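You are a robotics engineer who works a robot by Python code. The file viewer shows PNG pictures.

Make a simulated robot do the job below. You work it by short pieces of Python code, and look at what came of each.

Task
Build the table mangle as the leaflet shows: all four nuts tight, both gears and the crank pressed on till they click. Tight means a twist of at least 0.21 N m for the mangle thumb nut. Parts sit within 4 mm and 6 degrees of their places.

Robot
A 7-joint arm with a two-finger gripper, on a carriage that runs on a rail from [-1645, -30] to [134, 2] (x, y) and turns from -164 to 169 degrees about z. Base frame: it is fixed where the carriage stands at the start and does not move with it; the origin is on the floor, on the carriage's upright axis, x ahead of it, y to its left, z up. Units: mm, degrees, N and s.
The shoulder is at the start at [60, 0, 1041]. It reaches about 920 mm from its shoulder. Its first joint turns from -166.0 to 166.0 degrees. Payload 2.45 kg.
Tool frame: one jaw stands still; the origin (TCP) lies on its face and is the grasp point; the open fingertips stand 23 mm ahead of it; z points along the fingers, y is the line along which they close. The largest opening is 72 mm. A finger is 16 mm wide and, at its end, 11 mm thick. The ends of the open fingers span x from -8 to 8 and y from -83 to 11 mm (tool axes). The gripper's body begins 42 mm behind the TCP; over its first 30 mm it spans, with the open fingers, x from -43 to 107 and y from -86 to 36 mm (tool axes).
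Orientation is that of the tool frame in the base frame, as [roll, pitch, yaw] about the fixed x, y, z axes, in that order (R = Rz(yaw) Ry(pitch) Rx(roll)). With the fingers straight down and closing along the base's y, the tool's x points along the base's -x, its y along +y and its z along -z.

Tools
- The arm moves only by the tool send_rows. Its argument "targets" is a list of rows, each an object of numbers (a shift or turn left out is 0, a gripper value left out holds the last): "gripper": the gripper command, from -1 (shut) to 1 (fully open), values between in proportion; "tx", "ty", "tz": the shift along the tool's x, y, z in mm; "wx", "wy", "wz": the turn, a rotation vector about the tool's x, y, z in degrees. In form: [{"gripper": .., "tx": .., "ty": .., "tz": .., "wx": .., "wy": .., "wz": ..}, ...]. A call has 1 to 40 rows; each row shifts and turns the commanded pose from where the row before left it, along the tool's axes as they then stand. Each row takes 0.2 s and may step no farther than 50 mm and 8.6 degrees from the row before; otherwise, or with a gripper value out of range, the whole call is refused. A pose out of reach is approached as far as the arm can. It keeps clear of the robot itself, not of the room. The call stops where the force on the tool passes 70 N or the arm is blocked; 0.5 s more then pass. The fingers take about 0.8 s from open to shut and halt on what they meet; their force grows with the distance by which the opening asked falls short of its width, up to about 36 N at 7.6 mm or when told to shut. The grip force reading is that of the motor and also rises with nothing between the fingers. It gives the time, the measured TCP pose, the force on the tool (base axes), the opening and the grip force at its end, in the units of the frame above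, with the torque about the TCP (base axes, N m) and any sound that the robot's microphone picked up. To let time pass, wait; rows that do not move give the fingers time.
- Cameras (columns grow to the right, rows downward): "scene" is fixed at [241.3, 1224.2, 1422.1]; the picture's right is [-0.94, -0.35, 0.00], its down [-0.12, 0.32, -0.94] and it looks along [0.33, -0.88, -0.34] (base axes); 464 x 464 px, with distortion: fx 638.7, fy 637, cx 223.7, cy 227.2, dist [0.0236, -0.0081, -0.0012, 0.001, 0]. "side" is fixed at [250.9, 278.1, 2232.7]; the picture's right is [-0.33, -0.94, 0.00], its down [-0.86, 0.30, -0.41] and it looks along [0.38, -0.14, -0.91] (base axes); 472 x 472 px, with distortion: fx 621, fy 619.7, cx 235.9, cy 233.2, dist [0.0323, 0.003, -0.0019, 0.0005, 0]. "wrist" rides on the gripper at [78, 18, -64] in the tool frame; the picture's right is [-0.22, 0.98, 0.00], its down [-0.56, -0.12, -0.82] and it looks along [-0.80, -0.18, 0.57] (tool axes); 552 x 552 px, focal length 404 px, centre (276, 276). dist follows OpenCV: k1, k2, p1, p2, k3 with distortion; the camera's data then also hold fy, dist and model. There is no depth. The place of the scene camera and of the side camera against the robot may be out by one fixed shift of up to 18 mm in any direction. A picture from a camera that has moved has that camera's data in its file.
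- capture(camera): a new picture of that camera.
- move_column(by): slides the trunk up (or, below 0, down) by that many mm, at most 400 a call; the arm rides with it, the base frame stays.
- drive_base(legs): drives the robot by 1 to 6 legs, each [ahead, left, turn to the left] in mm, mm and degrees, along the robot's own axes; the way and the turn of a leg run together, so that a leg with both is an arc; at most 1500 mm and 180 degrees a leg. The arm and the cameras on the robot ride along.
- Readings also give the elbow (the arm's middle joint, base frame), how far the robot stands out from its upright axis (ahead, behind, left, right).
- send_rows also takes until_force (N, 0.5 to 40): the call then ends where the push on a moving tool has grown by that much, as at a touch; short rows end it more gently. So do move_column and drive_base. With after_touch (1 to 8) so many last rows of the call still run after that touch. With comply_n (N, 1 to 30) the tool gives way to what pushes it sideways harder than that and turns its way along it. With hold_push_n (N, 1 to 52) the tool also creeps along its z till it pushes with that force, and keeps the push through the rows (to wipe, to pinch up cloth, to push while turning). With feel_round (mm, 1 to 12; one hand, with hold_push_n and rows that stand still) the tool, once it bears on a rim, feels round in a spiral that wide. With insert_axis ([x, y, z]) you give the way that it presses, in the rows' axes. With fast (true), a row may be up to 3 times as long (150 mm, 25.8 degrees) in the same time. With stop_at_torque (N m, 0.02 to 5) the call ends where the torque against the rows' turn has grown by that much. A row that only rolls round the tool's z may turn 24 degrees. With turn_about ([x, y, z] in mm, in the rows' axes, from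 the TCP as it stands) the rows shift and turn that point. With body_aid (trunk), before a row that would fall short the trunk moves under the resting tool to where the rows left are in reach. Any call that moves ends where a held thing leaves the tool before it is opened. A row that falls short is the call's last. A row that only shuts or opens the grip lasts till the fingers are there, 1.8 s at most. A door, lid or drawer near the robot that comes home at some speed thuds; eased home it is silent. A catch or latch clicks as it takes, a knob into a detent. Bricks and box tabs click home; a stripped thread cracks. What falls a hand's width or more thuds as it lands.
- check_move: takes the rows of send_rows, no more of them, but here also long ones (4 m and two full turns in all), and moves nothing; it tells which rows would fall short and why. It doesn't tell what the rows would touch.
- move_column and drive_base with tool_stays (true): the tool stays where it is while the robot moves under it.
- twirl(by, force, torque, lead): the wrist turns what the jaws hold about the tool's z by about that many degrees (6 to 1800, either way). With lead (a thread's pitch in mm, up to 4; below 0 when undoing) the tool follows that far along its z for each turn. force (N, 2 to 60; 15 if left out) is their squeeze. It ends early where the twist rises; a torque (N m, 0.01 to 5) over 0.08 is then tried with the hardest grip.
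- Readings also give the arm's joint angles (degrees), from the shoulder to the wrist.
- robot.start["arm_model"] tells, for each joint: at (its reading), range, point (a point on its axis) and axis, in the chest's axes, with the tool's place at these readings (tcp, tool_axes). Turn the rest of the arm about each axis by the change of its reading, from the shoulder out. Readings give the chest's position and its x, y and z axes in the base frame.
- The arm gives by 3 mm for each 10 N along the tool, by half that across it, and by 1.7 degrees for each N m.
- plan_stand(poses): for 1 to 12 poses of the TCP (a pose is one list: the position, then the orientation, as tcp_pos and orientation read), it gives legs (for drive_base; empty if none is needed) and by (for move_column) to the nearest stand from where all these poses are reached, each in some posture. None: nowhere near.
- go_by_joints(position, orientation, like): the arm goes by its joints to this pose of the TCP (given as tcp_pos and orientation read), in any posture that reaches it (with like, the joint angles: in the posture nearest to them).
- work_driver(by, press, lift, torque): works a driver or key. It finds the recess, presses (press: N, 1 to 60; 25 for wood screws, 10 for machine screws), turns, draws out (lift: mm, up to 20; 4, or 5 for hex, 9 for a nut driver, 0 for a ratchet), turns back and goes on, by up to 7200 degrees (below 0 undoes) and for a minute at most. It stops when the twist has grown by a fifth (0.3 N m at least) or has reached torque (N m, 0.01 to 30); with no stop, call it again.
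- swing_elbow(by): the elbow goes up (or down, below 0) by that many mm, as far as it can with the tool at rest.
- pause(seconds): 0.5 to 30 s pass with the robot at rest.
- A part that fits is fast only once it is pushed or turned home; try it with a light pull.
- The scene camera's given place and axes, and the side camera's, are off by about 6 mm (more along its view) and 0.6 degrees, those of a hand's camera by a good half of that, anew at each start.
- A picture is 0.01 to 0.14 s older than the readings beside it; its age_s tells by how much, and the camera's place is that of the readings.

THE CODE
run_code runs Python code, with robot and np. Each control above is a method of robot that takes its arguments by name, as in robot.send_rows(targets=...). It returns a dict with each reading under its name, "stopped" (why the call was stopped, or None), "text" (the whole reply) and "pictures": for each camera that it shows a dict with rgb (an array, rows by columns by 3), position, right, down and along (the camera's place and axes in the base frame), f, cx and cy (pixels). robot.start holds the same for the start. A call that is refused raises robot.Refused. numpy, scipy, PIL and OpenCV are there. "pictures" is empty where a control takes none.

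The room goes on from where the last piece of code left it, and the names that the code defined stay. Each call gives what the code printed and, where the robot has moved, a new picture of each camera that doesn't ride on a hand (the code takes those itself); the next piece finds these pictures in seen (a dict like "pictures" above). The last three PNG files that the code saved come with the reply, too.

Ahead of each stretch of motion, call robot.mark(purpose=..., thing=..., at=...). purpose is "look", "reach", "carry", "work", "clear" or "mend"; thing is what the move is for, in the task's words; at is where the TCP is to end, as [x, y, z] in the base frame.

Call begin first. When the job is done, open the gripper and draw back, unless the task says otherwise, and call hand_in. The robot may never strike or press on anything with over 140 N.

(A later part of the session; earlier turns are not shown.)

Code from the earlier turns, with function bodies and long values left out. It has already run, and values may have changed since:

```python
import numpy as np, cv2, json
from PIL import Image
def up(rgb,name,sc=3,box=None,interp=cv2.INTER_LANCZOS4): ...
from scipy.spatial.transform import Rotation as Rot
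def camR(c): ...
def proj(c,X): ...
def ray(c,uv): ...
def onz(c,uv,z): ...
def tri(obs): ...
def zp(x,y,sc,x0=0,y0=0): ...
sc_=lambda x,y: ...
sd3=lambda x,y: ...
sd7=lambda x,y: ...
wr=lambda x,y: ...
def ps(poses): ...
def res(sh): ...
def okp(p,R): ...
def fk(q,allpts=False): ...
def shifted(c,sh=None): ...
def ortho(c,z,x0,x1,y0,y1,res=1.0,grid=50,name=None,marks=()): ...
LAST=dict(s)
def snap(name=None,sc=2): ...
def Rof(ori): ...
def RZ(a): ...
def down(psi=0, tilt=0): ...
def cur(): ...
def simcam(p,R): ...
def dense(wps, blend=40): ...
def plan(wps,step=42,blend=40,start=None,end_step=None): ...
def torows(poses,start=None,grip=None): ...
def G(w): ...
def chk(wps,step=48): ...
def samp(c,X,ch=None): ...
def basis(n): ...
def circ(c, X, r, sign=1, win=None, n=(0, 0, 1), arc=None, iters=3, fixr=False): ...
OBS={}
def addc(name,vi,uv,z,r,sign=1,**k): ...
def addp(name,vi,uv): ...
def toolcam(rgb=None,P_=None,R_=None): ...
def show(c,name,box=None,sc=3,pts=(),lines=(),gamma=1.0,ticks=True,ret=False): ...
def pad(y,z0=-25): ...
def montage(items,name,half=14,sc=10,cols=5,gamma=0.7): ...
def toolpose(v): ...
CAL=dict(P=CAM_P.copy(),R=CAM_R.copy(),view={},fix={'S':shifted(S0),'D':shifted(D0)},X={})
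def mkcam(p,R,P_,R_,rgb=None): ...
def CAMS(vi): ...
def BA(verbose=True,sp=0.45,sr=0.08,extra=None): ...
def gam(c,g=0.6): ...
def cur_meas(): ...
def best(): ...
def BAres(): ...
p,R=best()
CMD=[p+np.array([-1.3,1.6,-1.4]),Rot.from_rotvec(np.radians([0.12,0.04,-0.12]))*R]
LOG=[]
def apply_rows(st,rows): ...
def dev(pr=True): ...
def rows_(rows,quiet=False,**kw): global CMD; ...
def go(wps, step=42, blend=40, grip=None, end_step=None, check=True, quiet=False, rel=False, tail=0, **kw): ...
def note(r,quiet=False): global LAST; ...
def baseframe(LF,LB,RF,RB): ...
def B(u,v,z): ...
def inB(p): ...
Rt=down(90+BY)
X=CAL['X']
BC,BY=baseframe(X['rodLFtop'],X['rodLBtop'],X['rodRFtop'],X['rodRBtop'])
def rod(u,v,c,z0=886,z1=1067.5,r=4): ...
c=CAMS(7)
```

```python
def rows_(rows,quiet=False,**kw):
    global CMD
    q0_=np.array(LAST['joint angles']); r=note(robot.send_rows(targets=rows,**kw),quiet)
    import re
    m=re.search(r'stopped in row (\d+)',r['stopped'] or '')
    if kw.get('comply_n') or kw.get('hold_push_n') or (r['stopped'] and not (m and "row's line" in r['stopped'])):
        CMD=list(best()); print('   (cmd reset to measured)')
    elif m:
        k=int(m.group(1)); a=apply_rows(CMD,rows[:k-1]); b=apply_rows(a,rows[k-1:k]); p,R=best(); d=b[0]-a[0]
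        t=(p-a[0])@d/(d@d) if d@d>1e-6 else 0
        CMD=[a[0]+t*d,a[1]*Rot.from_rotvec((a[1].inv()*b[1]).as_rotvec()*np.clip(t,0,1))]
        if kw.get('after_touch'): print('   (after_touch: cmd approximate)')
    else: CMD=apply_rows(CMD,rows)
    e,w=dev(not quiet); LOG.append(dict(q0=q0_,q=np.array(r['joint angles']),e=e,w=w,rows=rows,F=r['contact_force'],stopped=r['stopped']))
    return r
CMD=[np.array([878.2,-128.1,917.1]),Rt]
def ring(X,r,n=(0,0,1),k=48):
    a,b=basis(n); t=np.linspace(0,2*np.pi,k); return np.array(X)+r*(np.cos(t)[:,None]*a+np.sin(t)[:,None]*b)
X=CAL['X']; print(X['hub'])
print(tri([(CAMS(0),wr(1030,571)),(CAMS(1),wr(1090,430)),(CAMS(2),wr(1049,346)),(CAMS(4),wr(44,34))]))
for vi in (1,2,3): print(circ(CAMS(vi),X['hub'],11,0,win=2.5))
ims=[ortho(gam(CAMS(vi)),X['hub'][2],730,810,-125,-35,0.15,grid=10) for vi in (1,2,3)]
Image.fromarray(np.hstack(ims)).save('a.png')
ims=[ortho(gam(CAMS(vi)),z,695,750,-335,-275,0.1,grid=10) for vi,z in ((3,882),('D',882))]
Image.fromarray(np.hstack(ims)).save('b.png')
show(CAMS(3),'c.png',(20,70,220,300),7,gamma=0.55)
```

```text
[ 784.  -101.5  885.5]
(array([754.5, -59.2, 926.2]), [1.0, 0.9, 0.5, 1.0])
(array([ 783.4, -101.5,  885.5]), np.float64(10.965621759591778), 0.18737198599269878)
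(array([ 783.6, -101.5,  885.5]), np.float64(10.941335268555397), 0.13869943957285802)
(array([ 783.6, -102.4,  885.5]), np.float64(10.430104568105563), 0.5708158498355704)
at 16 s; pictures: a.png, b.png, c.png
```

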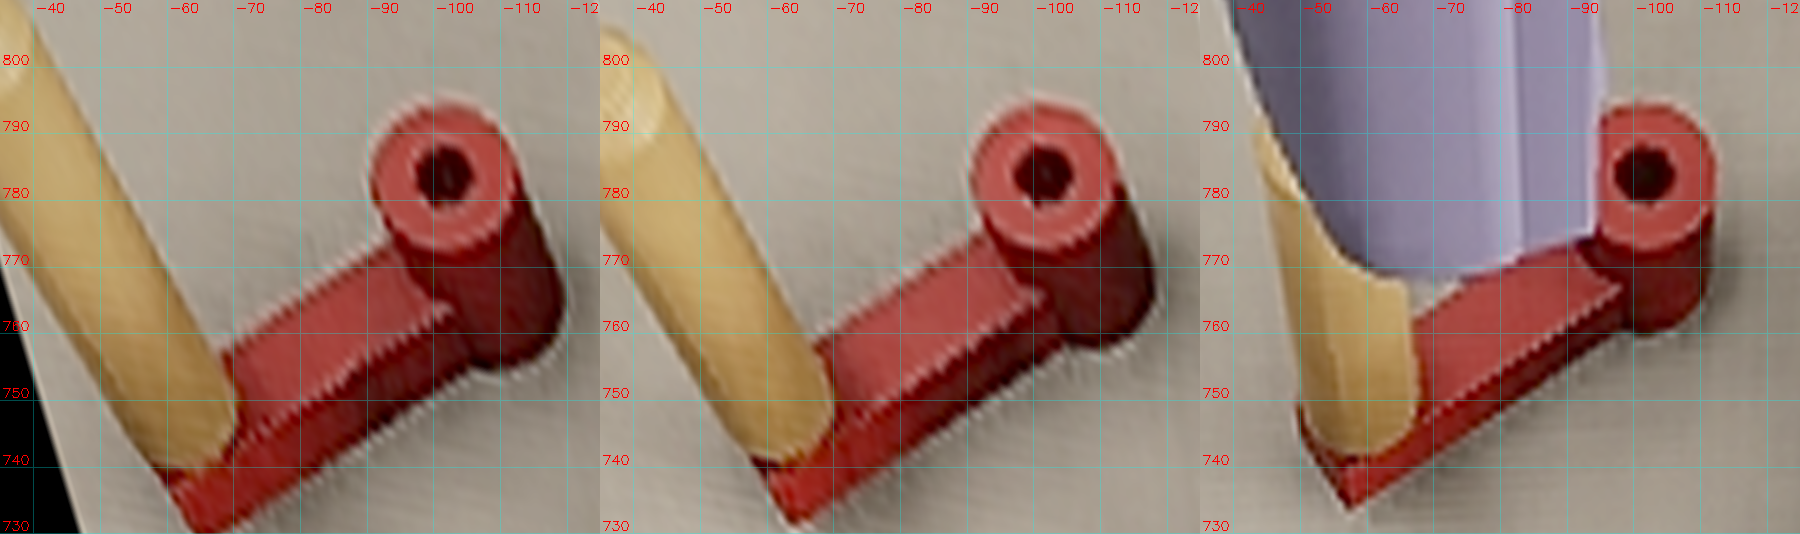

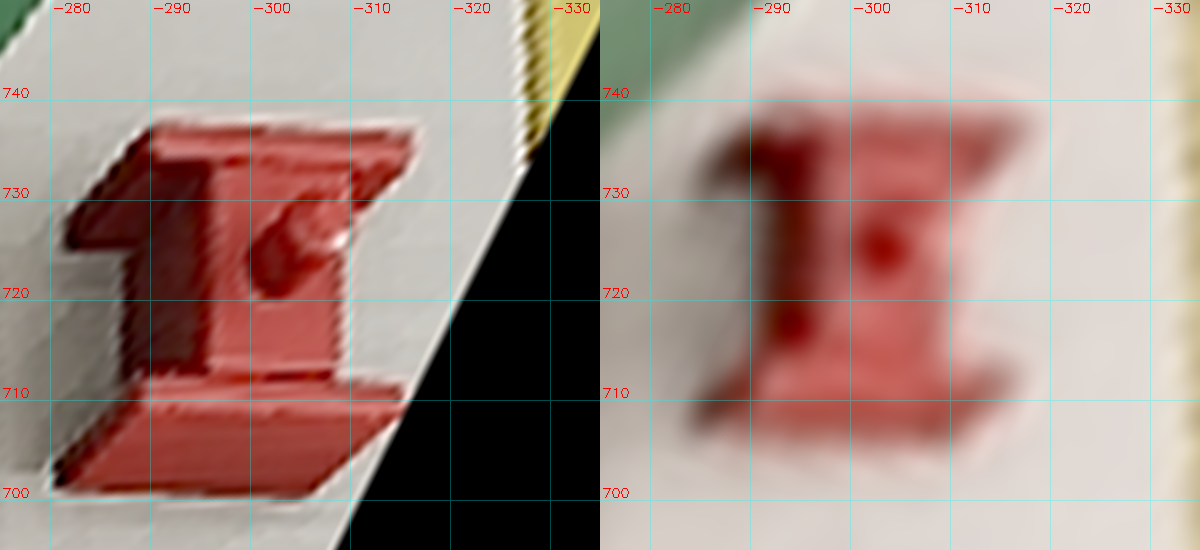

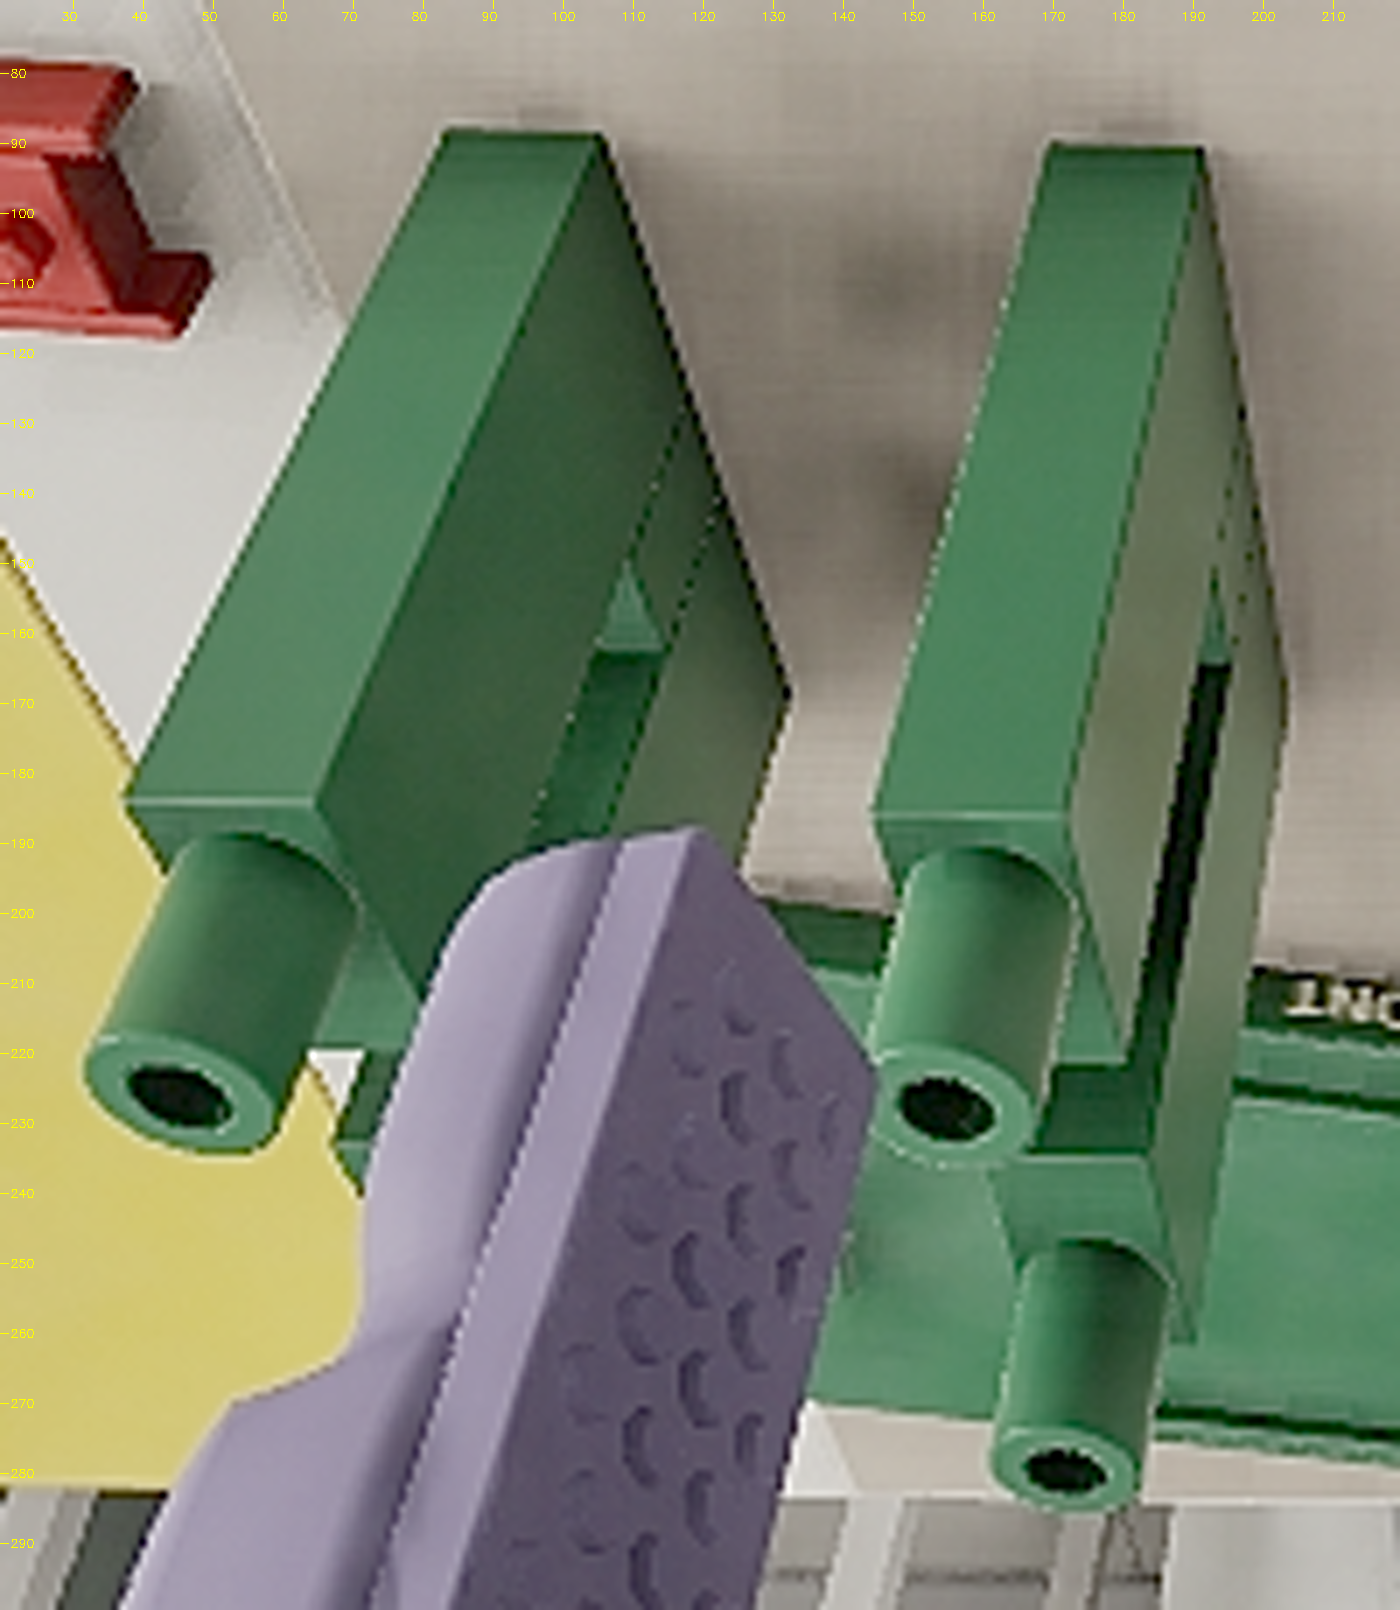

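```python
c=CAMS(3)
def onplane(c,uv,p0,n):
    o,d=ray(c,uv); return o+d*((np.array(p0)-o)@n)/(d@n)
for uv in [(169.3,90),(191.5,90.5),(203.5,170),(83.3,88),(105.7,88.5),(132.5,168.5)]: print('bottom',onz(c,uv,869))
print(X['ch1F'],X['ch1B'],X['ch2F'],X['ch2B'])
n=RZ(1.1).apply([0,1,0]); p0=X['ch1F']+10*n
for uv in [(191.5,90.5),(171.5,185.8),(180.5,221.3),(183,234.5),(190,261.5),(195.5,164),(203.5,170)]: print('side1',onplane(c,uv,p0,n))
p0=X['ch2F']+10*n
for uv in [(105.7,88.5),(64.7,184),(114.5,162.5),(109,149.5),(132.5,168.5)]: print('side2',onplane(c,uv,p0,n))
n=RZ(1.1).apply([1,0,0]); p0=X['ch1F']-14*n
for uv in [(169.3,90),(191.5,90.5),(144.3,186),(171.5,185.8)]: print('front1',onplane(c,uv,p0,n))
```

```text
bottom [ 713.4 -176.7  869. ]
bottom [ 713.  -157.2  869. ]
bottom [ 802.3 -155.7  869. ]
bottom [ 715.  -251.8  869. ]
bottom [ 714.5 -232.3  869. ]
bottom [ 803.7 -230.7  869. ]
[ 725.6 -166.6 1019.1] [ 790.  -165.5 1019. ] [ 727.1 -241.8 1019.1] [ 792.1 -240.5 1018.5]
side1 [ 711.8 -156.9  870.9]
side1 [ 712.2 -156.9  990.7]
side1 [ 749.8 -156.2  990.2]
side1 [ 763.4 -155.9  992.1]
side1 [ 801.  -155.2  991.3]
side1 [ 764.9 -155.9  904.2]
side1 [ 799.8 -155.2  871.9]
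side2 [ 714.2 -232.   869.6]
side2 [ 714.2 -232.   990.4]
side2 [ 766.2 -231.   904.7]
side2 [ 750.6 -231.3  905.8]
side2 [ 802.9 -230.3  869.9]
front1 [ 711.8 -176.   871.7]
front1 [ 711.4 -156.7  871.6]
front1 [ 711.8 -175.6  992.3]
front1 [ 711.4 -156.6  991.6]
at 16 s; pictures: none, as the robot has not moved
```

```python
def yt(R): return R.apply([0,1,0])
def grip(w,n=1,quiet=False): return rows_([dict(gripper=G(w))]+[{}]*(n-1),quiet)
robot.mark(purpose='clear',thing='tray',at=B(16.5,-46,1000).tolist())
grip(16)
H=np.array([754.5,-59.2,0]); Rc=down(30); pg=H+12*yt(Rc)+[0,0,929]
robot.mark(purpose='reach',thing='crank',at=pg.tolist())
go([(B(16.5,-46,930),Rt),(B(16.5,-46,1010),Rt),(pg+[0,0,85],down(36)),(pg+[0,0,40],Rc)],blend=[5,35,20])
snap('a.png')
```

```text
t 16.4 F [0.0, -0.7, -0.1] T [-0.02, 0.0, -0.04] w 16.0 gf 0.0 q [20.3, 72.1, 28.4, 46.3, -51.8, 79.1, -102.2] stop None
   > mean force: [0.07, -0.02, -0.09]
   at [ 877.6 -128.8  916.9] cmd [ 878.2 -128.1  917.1] dev [-0.6 -0.7 -0.2] [0.22, 0.11, 0.29]
t 19.3 F [-0.2, -0.6, 0.2] T [0.0, 0.0, 0.0] w 16.0 gf 0.0 q [19.6, 46.7, 22.3, 92.5, -36.9, 53.1, -31.5] stop None
   at [745.9 -50.6 971.2] cmd [748.5 -48.8 969. ] dev [-2.6 -1.8  2.2] [-0.1, 0.12, 0.13]
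   to aim [-2.6 -1.8  2.2] [-0.1, 0.12, 0.13] rows 12
view 9
at 19 s; pictures: scene, side, a.png
```

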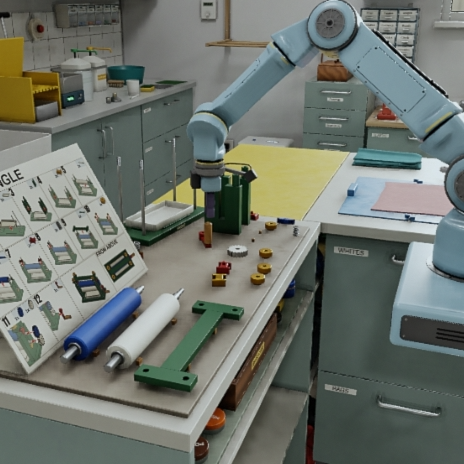

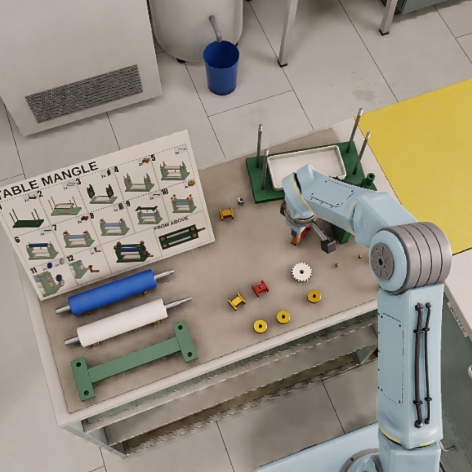

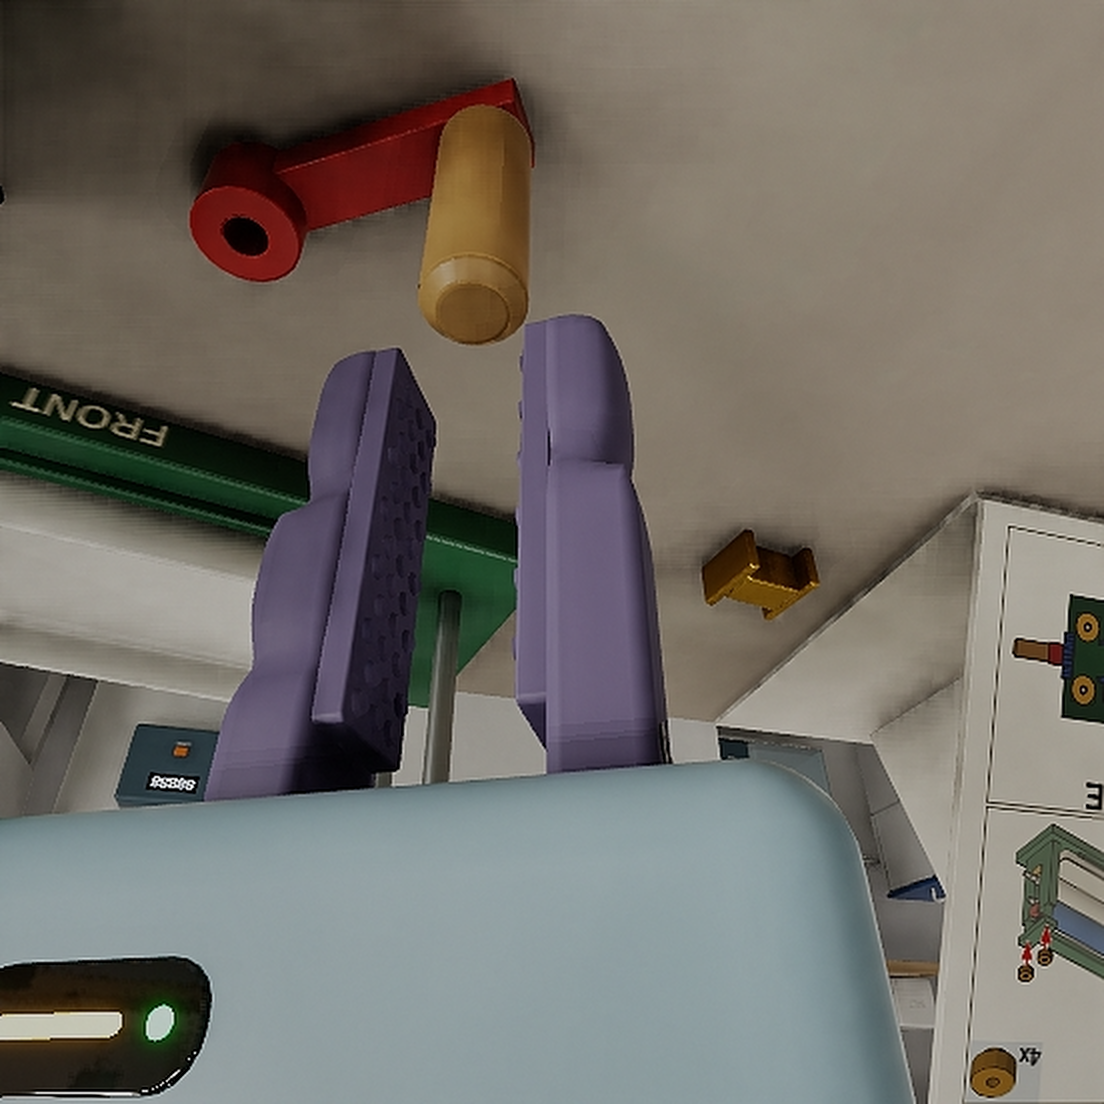

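```python
addc('hub',9,wr(245,235),885.5,4.3); addp('leaffr',9,wr(1008,526)); addp('nutpicL',9,wr(1083,690)); addp('pic10',9,wr(993,1082))
addc('handle',9,wr(472,312),926,5.3,sign=0,win=1.5); addp('handle',4,wr(42,34)); addp('handle',2,wr(1049,348))
BAres(); X=CAL['X']; print(X['hub'],X['handle'])
H=X['handle']*[1,1,0]; pg=H+12*yt(Rc)+[0,0,929]
go([(pg,Rc)],step=18,grip=G(34))
grip(0); snap('a.png')
```

```text
hub 9 [ 783.7 -101.5  885.5] r 4.49 e 0.05 moved [0.2 0.7]
handle 9 [756.9 -57.7 926. ] r 6.35 e 0.19 moved [-0.7  1.5]
cost 121.3 dof 176 mount [-1.66, 2.33, 0.91, -0.17, -0.24, -0.22] sd [0.26, 0.45, 0.55, 0.07, 0.08, 0.06] fing [-0.29, -0.05, 1.04, 0.7]
0 rms 0.16 [-0.01, 0.22, -0.3, -0.01, 0.05, 0.02] []
1 rms 0.17 [0.51, 0.21, -0.16, 0.0, -0.02, 0.02] []
2 rms 0.31 [-0.37, -0.56, 0.32, -0.05, 0.01, -0.04] []
3 rms 0.19 [0.01, 0.51, 0.28, 0.03, 0.01, -0.01] []
4 rms 0.30 [0.39, 0.39, -0.18, 0.01, -0.03, 0.01] []
5 rms 0.15 [0.07, -0.4, 0.07, -0.0, -0.01, -0.01] []
6 rms 0.60 [-0.6, 0.23, -0.06, -0.01, -0.01, 0.03] [('wrR', [1.5, 0.0])]
7 rms 0.13 [0.01, -0.03, 0.04, -0.01, -0.01, 0.04] []
9 rms 0.17 [-0.02, -0.56, -0.0, 0.08, -0.03, -0.03] []
S rms 0.34  [('hub', [1.6, -0.0])]
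D rms 0.27  [('matFR', [1.0, -0.5])]
F rms 0.22  
[ 782.9 -101.8  886.7] [753.6 -59.1 930.2]
t 20.2 F [0.6, -0.9, -0.8] T [-0.02, -0.01, -0.02] w 33.8 gf 0.1 q [18.5, 50.3, 20.8, 93.4, -37.1, 47.8, -28.3] stop None
   at [745.1 -48.9 930.5] cmd [747.6 -48.7 929. ] dev [-2.4 -0.2  1.5] [-0.05, 0.17, 0.08]
   to aim [-2.4 -0.2  1.5] [-0.05, 0.17, 0.08] rows 3
t 21.0 F [1.1, -0.5, 0.5] T [-0.04, 0.0, 0.04] w 16.4 gf 35.3 q [18.4, 50.3, 20.7, 93.3, -37.2, 47.8, -28.3] stop None
   > mean force: [0.02, 0.08, 0.34]
   at [745.9 -48.4 930.5] cmd [747.6 -48.7 929. ] dev [-1.6  0.3  1.5] [-0.18, 0.08, 0.09]
view 10
at 21 s; pictures: scene, side, a.png
```

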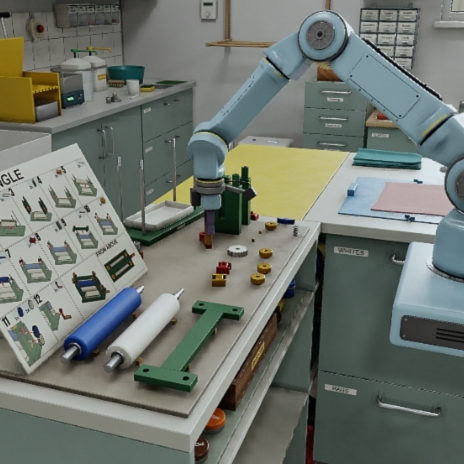

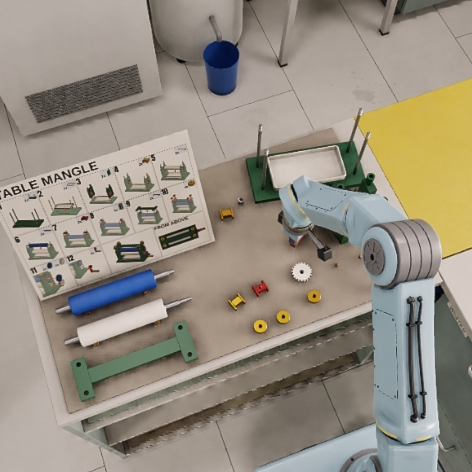

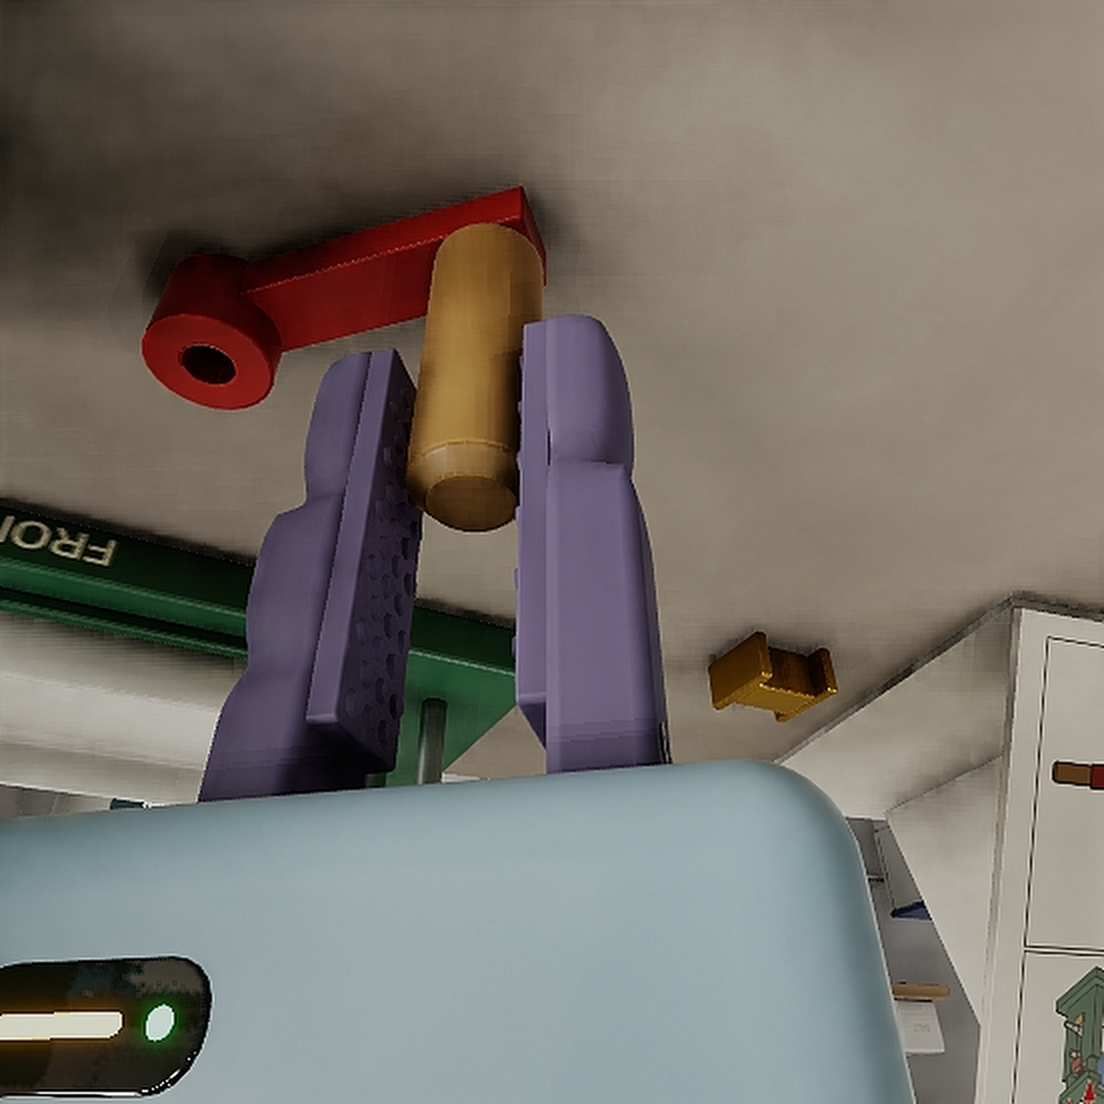

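```python
robot.mark(purpose='carry',thing='crank',at=[732,42,930])
go([((747,-48,962),down(32)),((738,10,968),down(100)),((732,42,955),down(158)),((732,42,938),down(160))],blend=[12,30,8])
go([((732,42,925),down(160))],step=6,end_step=2,until_force=3)
snap('a.png')
```

```text
t 25.7 F [0.1, -0.4, -0.3] T [-0.02, -0.06, 0.01] w 16.4 gf 36.3 q [23.6, 54.8, 44.1, 97.2, -63.8, 57.5, -133.1] stop None
   at [729.1  42.3 939.7] cmd [732.  42. 938.] dev [-2.9  0.3  1.7] [0.08, 0.3, -0.13]
   to aim [-2.9  0.3  1.7] [0.08, 0.3, -0.14] rows 21
t 26.9 F [1.2, -0.4, 0.6] T [-0.02, -0.08, 0.0] w 16.4 gf 36.3 q [23.3, 55.5, 43.5, 97.2, -64.1, 56.6, -132.4] stop stopped in row 3: the force on the tool changed by as much as was asked; the commanded pose now lies on the row's line, as far along as the tool got
   > stopped in row 3: the force on the tool changed by as much as was asked; the commanded pose now lies on the row's line, as far along as the tool got
   at [730.   41.2 930.7] cmd [732.   42.  930.7] dev [-2.  -0.8  0. ] [0.06, 0.17, -0.31]
   to aim [-2.  -0.8  5.7] [0.06, 0.17, -0.31] rows 3
view 11
at 27 s; pictures: scene, side, a.png
```

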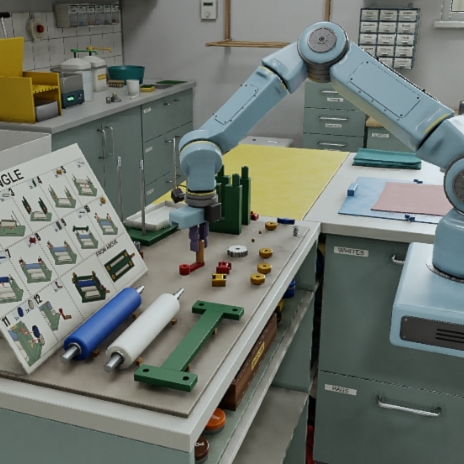

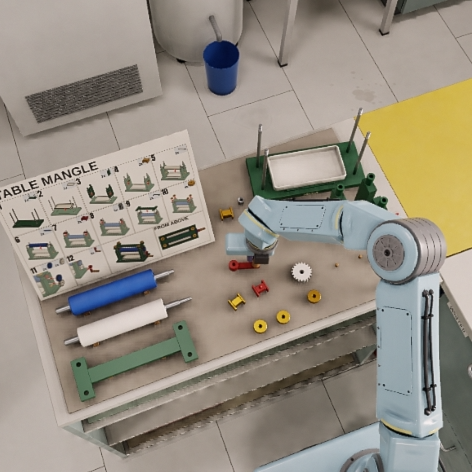

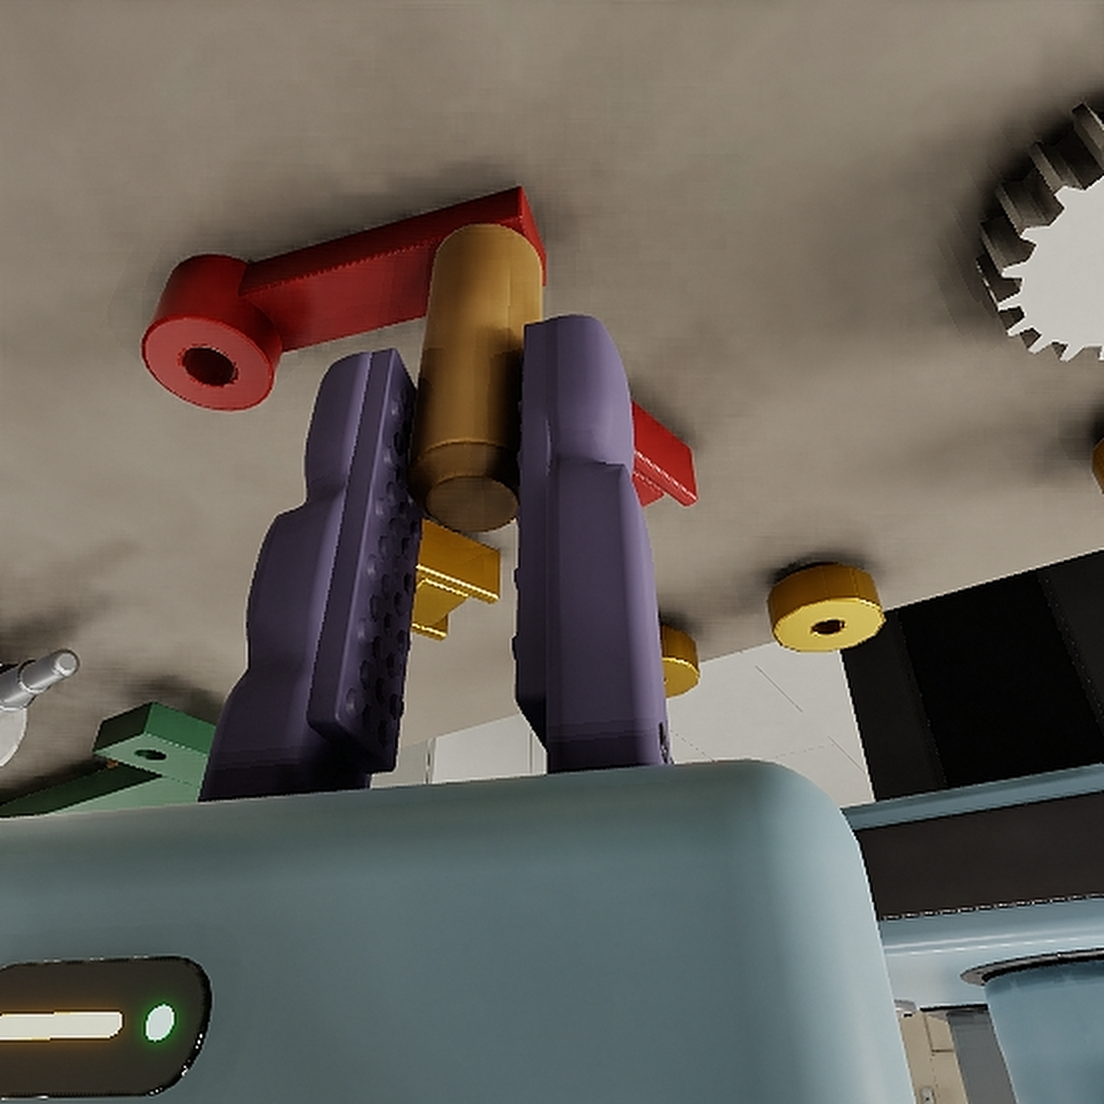

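```python
robot.mark(purpose='clear',thing='crank',at=[731,40,985])
grip(26)
Rr=down(88.5,-12); R2=np.array([723,-302.5,875.5]); pg=R2+Rr.apply([0,14.75+3.5,-17])
print(pg)
robot.mark(purpose='reach',thing='red bearing',at=pg.tolist())
go([((731,39.5,945),down(160)),((728,36,1000),down(155)),((645,-130,1010),down(115)),((655,-300,1005),down(92,-10)),(pg+Rr.apply([0,0,-75]),Rr),(pg+Rr.apply([0,0,-35]),Rr)],blend=[4,25,60,30,15],grip=G(48))
snap('a.png')
```

```text
t 27.5 F [-0.1, -0.4, -0.1] T [0.02, -0.01, 0.01] w 25.7 gf 0.1 q [23.3, 55.5, 43.5, 97.2, -64.2, 56.6, -132.8] stop None
   > mean force: [-0.18, -0.14, 0.38]
   at [730.6  40.7 930.3] cmd [732.   42.  930.7] dev [-1.4 -1.3 -0.4] [0.05, 0.22, 0.24]
[ 704.7 -305.6  892.1]
t 31.2 F [-0.6, 0.0, 0.8] T [0.0, -0.01, 0.04] w 47.7 gf 0.1 q [53.3, 61.4, 35.6, 76.5, -43.0, 66.7, -124.2] stop None
   at [ 702.6 -312.9  927.2] cmd [ 704.5 -312.8  926.4] dev [-1.9 -0.   0.8] [0.03, -0.11, 0.22]
   to aim [-1.9 -0.   0.8] [0.03, -0.11, 0.22] rows 16
view 12
at 31 s; pictures: scene, side, a.png
```

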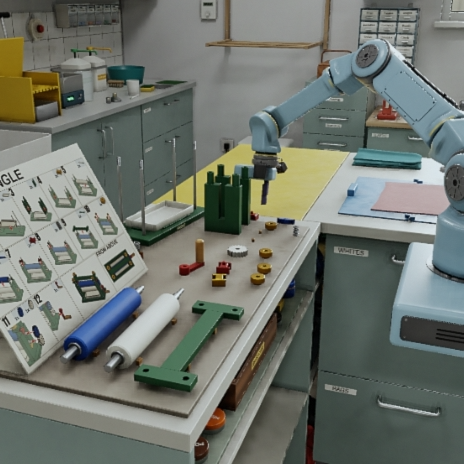

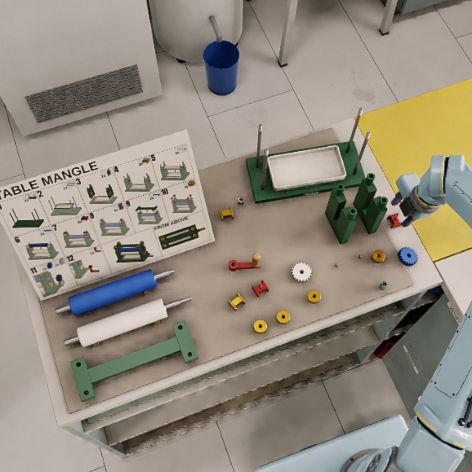

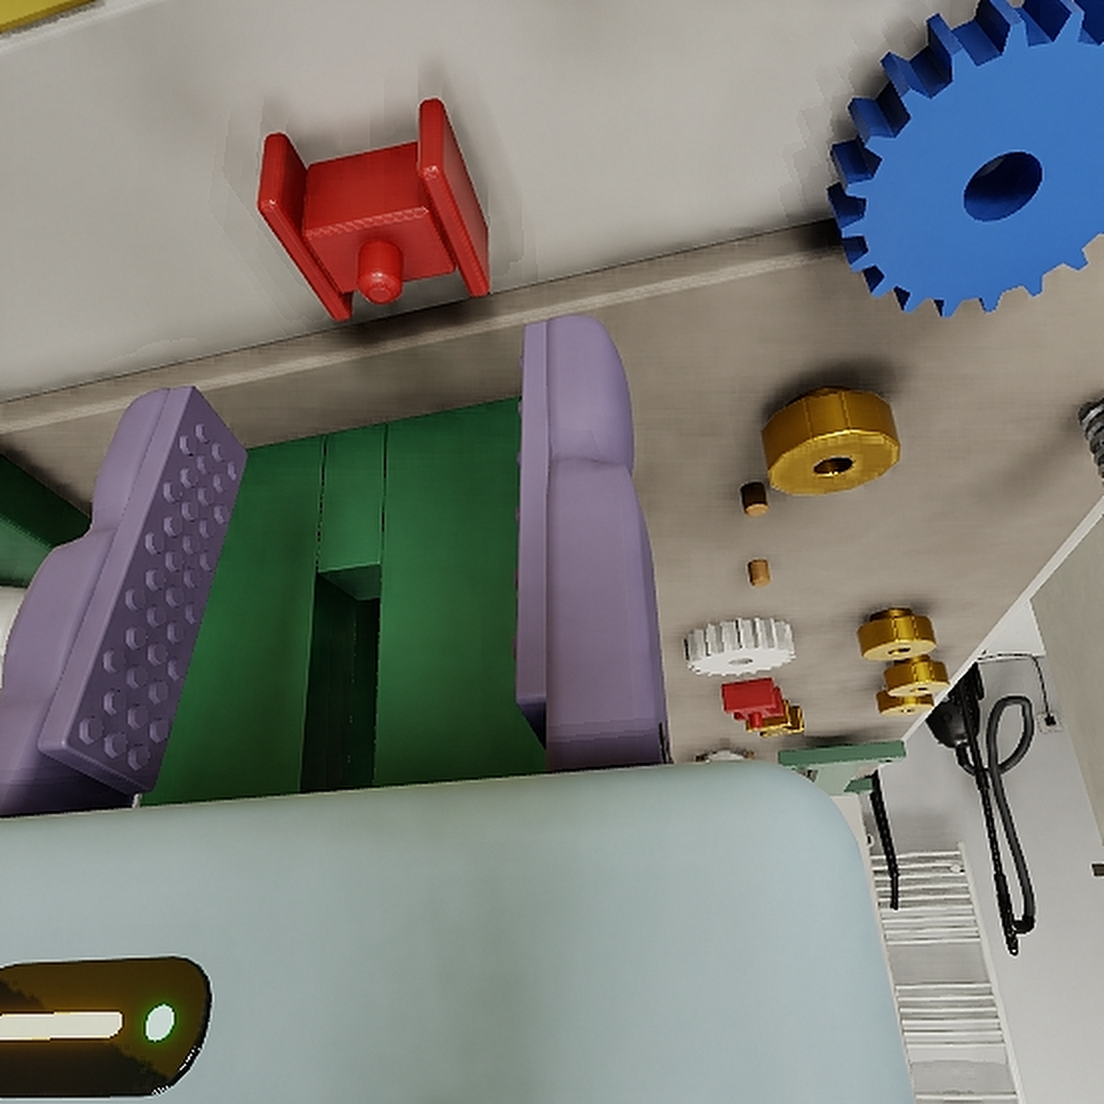

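```python
addc('nut4',12,wr(834,466),885,4.3); addc('wgear',12,wr(741,661),882,5); addc('nut3',12,wr(900,650),885,4.3); addc('nut2',11,wr(828,627),885,4.3); addc('brRB',11,wr(150,755),890,5)
addp('wrR',11,wr(67,661)); del OBS['wrR'][6]
addp('bgear',12,wr(1002,186)); addp('red2peg',12,wr(379,291)); addp('red2peg',3,wr(40,218)); addp('peg1',12,wr(759,584)); addp('red1peg',12,wr(754,727))
BAres(); X=CAL['X']; print(X['red2peg'],X['bgear'],X['nut4'],X['matFR'])
def boxl(c,R,lo,hi):
    x0,y0,z0=lo;x1,y1,z1=hi; T=lambda L: np.array(c)+R.apply(np.array(L,float))
    return [T([[x0,y0,z0],[x1,y0,z0],[x1,y1,z0],[x0,y1,z0],[x0,y0,z0]]),T([[x0,y0,z1],[x1,y0,z1],[x1,y1,z1],[x0,y1,z1],[x0,y0,z1]])]+[T([[x,y,z0],[x,y,z1]]) for x in(x0,x1) for y in(y0,y1)]
def bearing(c,R,h=16,L=29.5,t=4,W=26,w=13):
    # long axis: local x; origin: bottom centre
    return boxl(c,R,(-L/2,-W/2,0),(-L/2+t,W/2,h))+boxl(c,R,(L/2-t,-W/2,0),(L/2,W/2,h))+boxl(c,R,(-L/2+t,-w/2,0),(L/2-t,w/2,h))
c0=[X['red2peg'][0],X['red2peg'][1],865]
a=show(CAMS(12),None,(110,30,270,180),7,lines=bearing(c0,RZ(-1.5)),gamma=0.7,ret=True)
b=show(CAMS(3),None,(0,50,70,130),12,lines=bearing(c0,RZ(-1.5)),gamma=0.7,ret=True)
def hcat(ims,name):
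    h=max(i.shape[0] for i in ims); Image.fromarray(np.hstack([np.pad(i,((0,h-i.shape[0]),(0,4),(0,0))) for i in ims])).save(name)
hcat([a,b],'a.png')
```

```text
nut4 12 [ 651.6 -224.9  885. ] r 4.17 e 0.21 moved [-0.5 -0.1]
wgear 12 [676.2 -43.1 882. ] r 5.18 e 0.38 moved [-0.4  0.1]
nut3 12 [611.  -45.3 885. ] r 4.40 e 0.51 moved [-0.8  0.2]
nut2 11 [590.5  36.9 885. ] r 4.13 e 0.21 moved [-0.  -0.2]
brRB 11 [640.1 263.8 890. ] r 5.09 e 0.14 moved [ 0.2 -0.3]
cost 133.8 dof 193 mount [-1.8, 1.97, 0.82, -0.24, -0.18, -0.22] sd [0.23, 0.36, 0.54, 0.06, 0.06, 0.06] fing [-0.31, -0.06, 0.78, 0.91]
0 rms 0.16 [0.07, 0.23, -0.26, -0.01, 0.04, 0.01] []
1 rms 0.20 [0.49, 0.2, -0.11, 0.01, -0.02, 0.0] []
2 rms 0.30 [-0.35, -0.61, 0.36, -0.05, 0.0, -0.06] []
3 rms 0.21 [0.03, 0.47, 0.36, 0.04, 0.0, -0.04] []
4 rms 0.28 [0.49, 0.48, -0.1, 0.03, -0.04, 0.01] []
5 rms 0.17 [0.06, -0.37, 0.01, 0.0, -0.0, -0.01] []
6 rms 0.10 [-0.36, 0.03, -0.01, -0.01, 0.0, 0.04] []
7 rms 0.09 [-0.03, -0.05, -0.03, -0.01, -0.0, 0.03] []
9 rms 0.17 [-0.08, -0.49, -0.07, 0.09, -0.02, -0.03] []
11 rms 0.27 [-0.3, 0.12, 0.11, 0.0, -0.01, 0.01] []
12 rms 0.30 [-0.01, -0.01, -0.25, -0.06, -0.02, 0.08] []
S rms 0.36  [('hub', [1.6, -0.1])]
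D rms 0.29  [('matFR', [1.0, -0.6])]
F rms 0.22  
[ 727.4 -306.8  883.6] [ 631.2 -295.   877.2] [ 651.7 -225.2  884.7] [ 563.7 -278.2  869.6]
at 31 s; pictures: a.png
```

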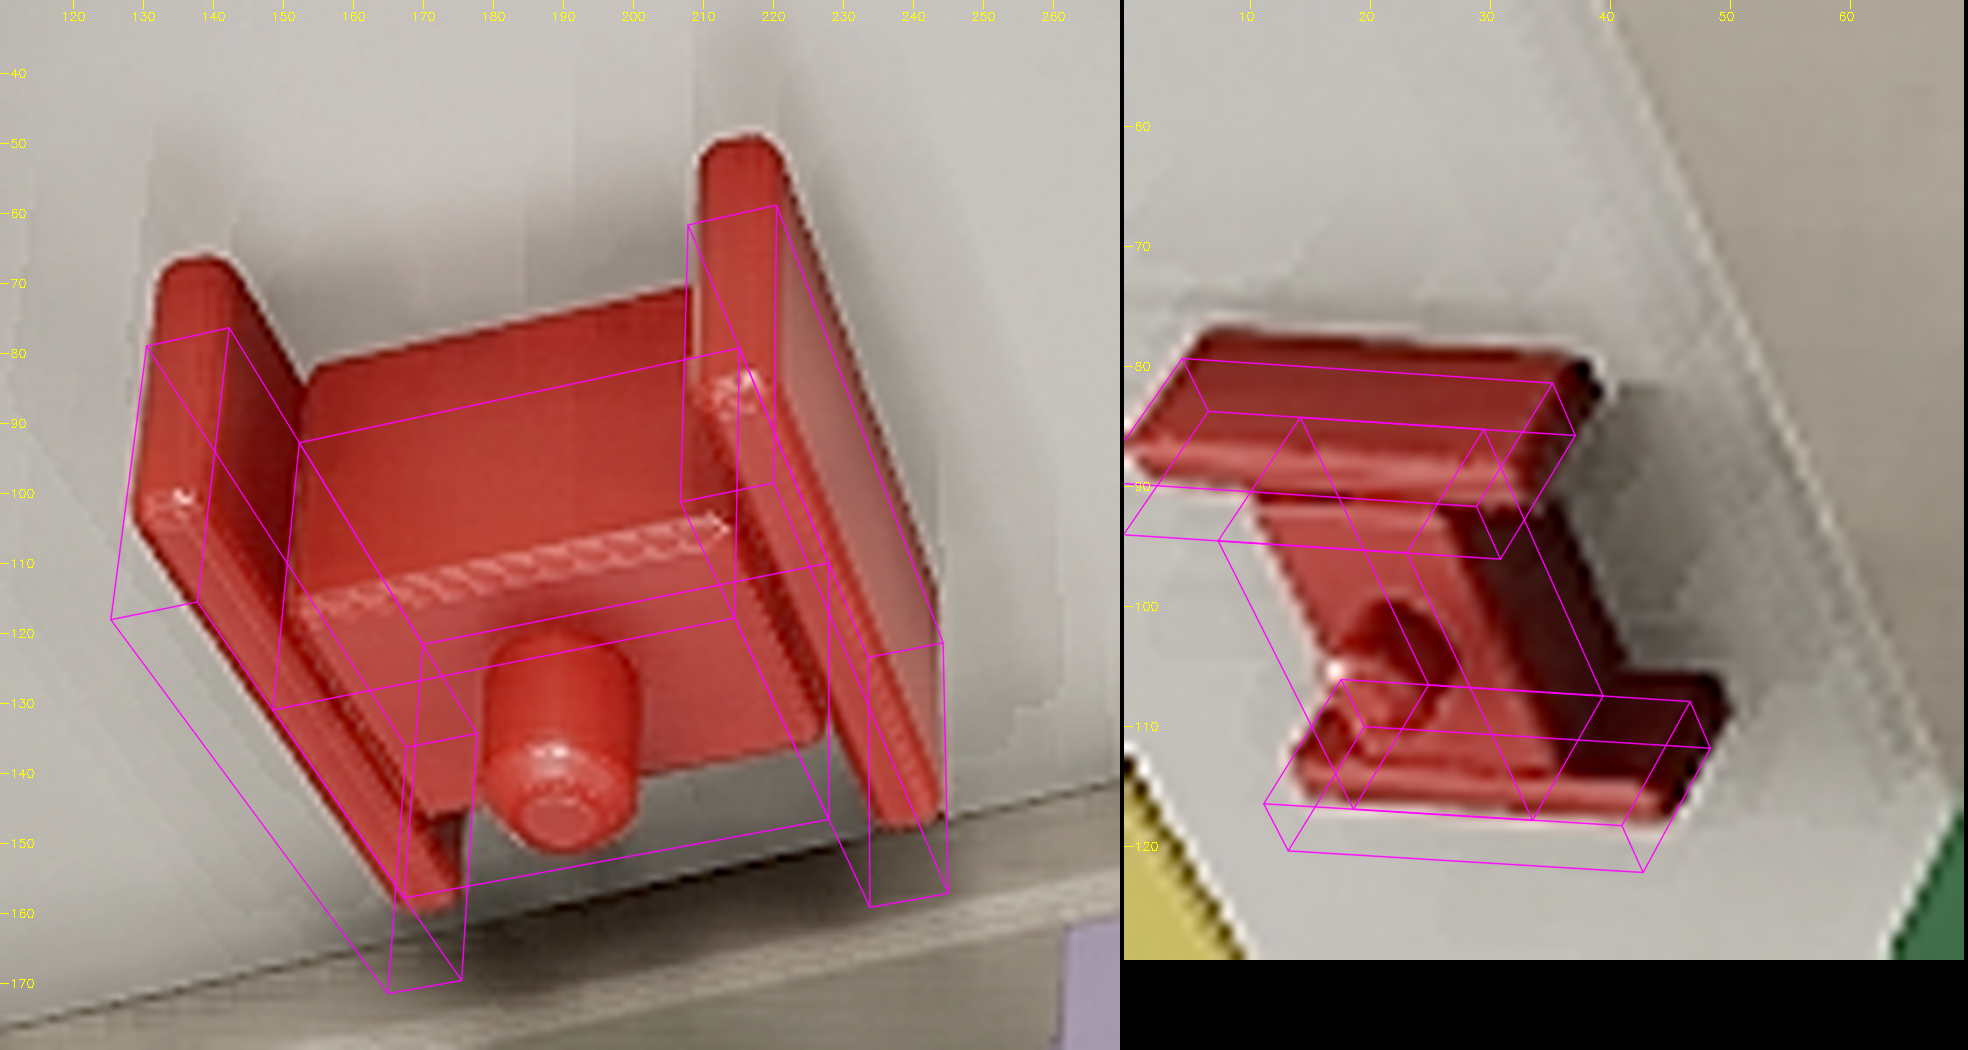

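```python
R2=np.array([727.4,-306.8,870]); pg=R2+Rr.apply([0,14.75+2,-18.5]); print(pg)
go([(pg+Rr.apply([0,0,-18]),Rr),(pg,Rr)],step=16,blend=6)
grip(0); snap('a.png')
```

```text
[ 710.6 -310.2  888.1]
t 32.3 F [-0.1, 1.1, -0.2] T [-0.01, -0.03, 0.02] w 47.7 gf 0.0 q [52.5, 65.7, 35.5, 74.9, -44.6, 64.1, -122.3] stop None
   at [ 708.1 -312.7  888.1] cmd [ 710.6 -310.2  888.1] dev [-2.4 -2.5  0. ] [-0.05, -0.07, 0.19]
   to aim [-2.4 -2.5  0. ] [-0.05, -0.07, 0.19] rows 4
t 33.1 F [-0.1, -1.0, 0.2] T [0.01, -0.02, -0.01] w 28.4 gf 35.8 q [52.5, 65.7, 35.5, 74.9, -44.6, 64.0, -122.3] stop None
   > mean force: [-0.07, 0.1, 0.43]
   at [ 708.1 -312.6  888.1] cmd [ 710.6 -310.2  888.1] dev [-2.4 -2.4  0. ] [-0.06, -0.08, 0.19]
view 13
at 33 s; pictures: scene, side, a.png
```

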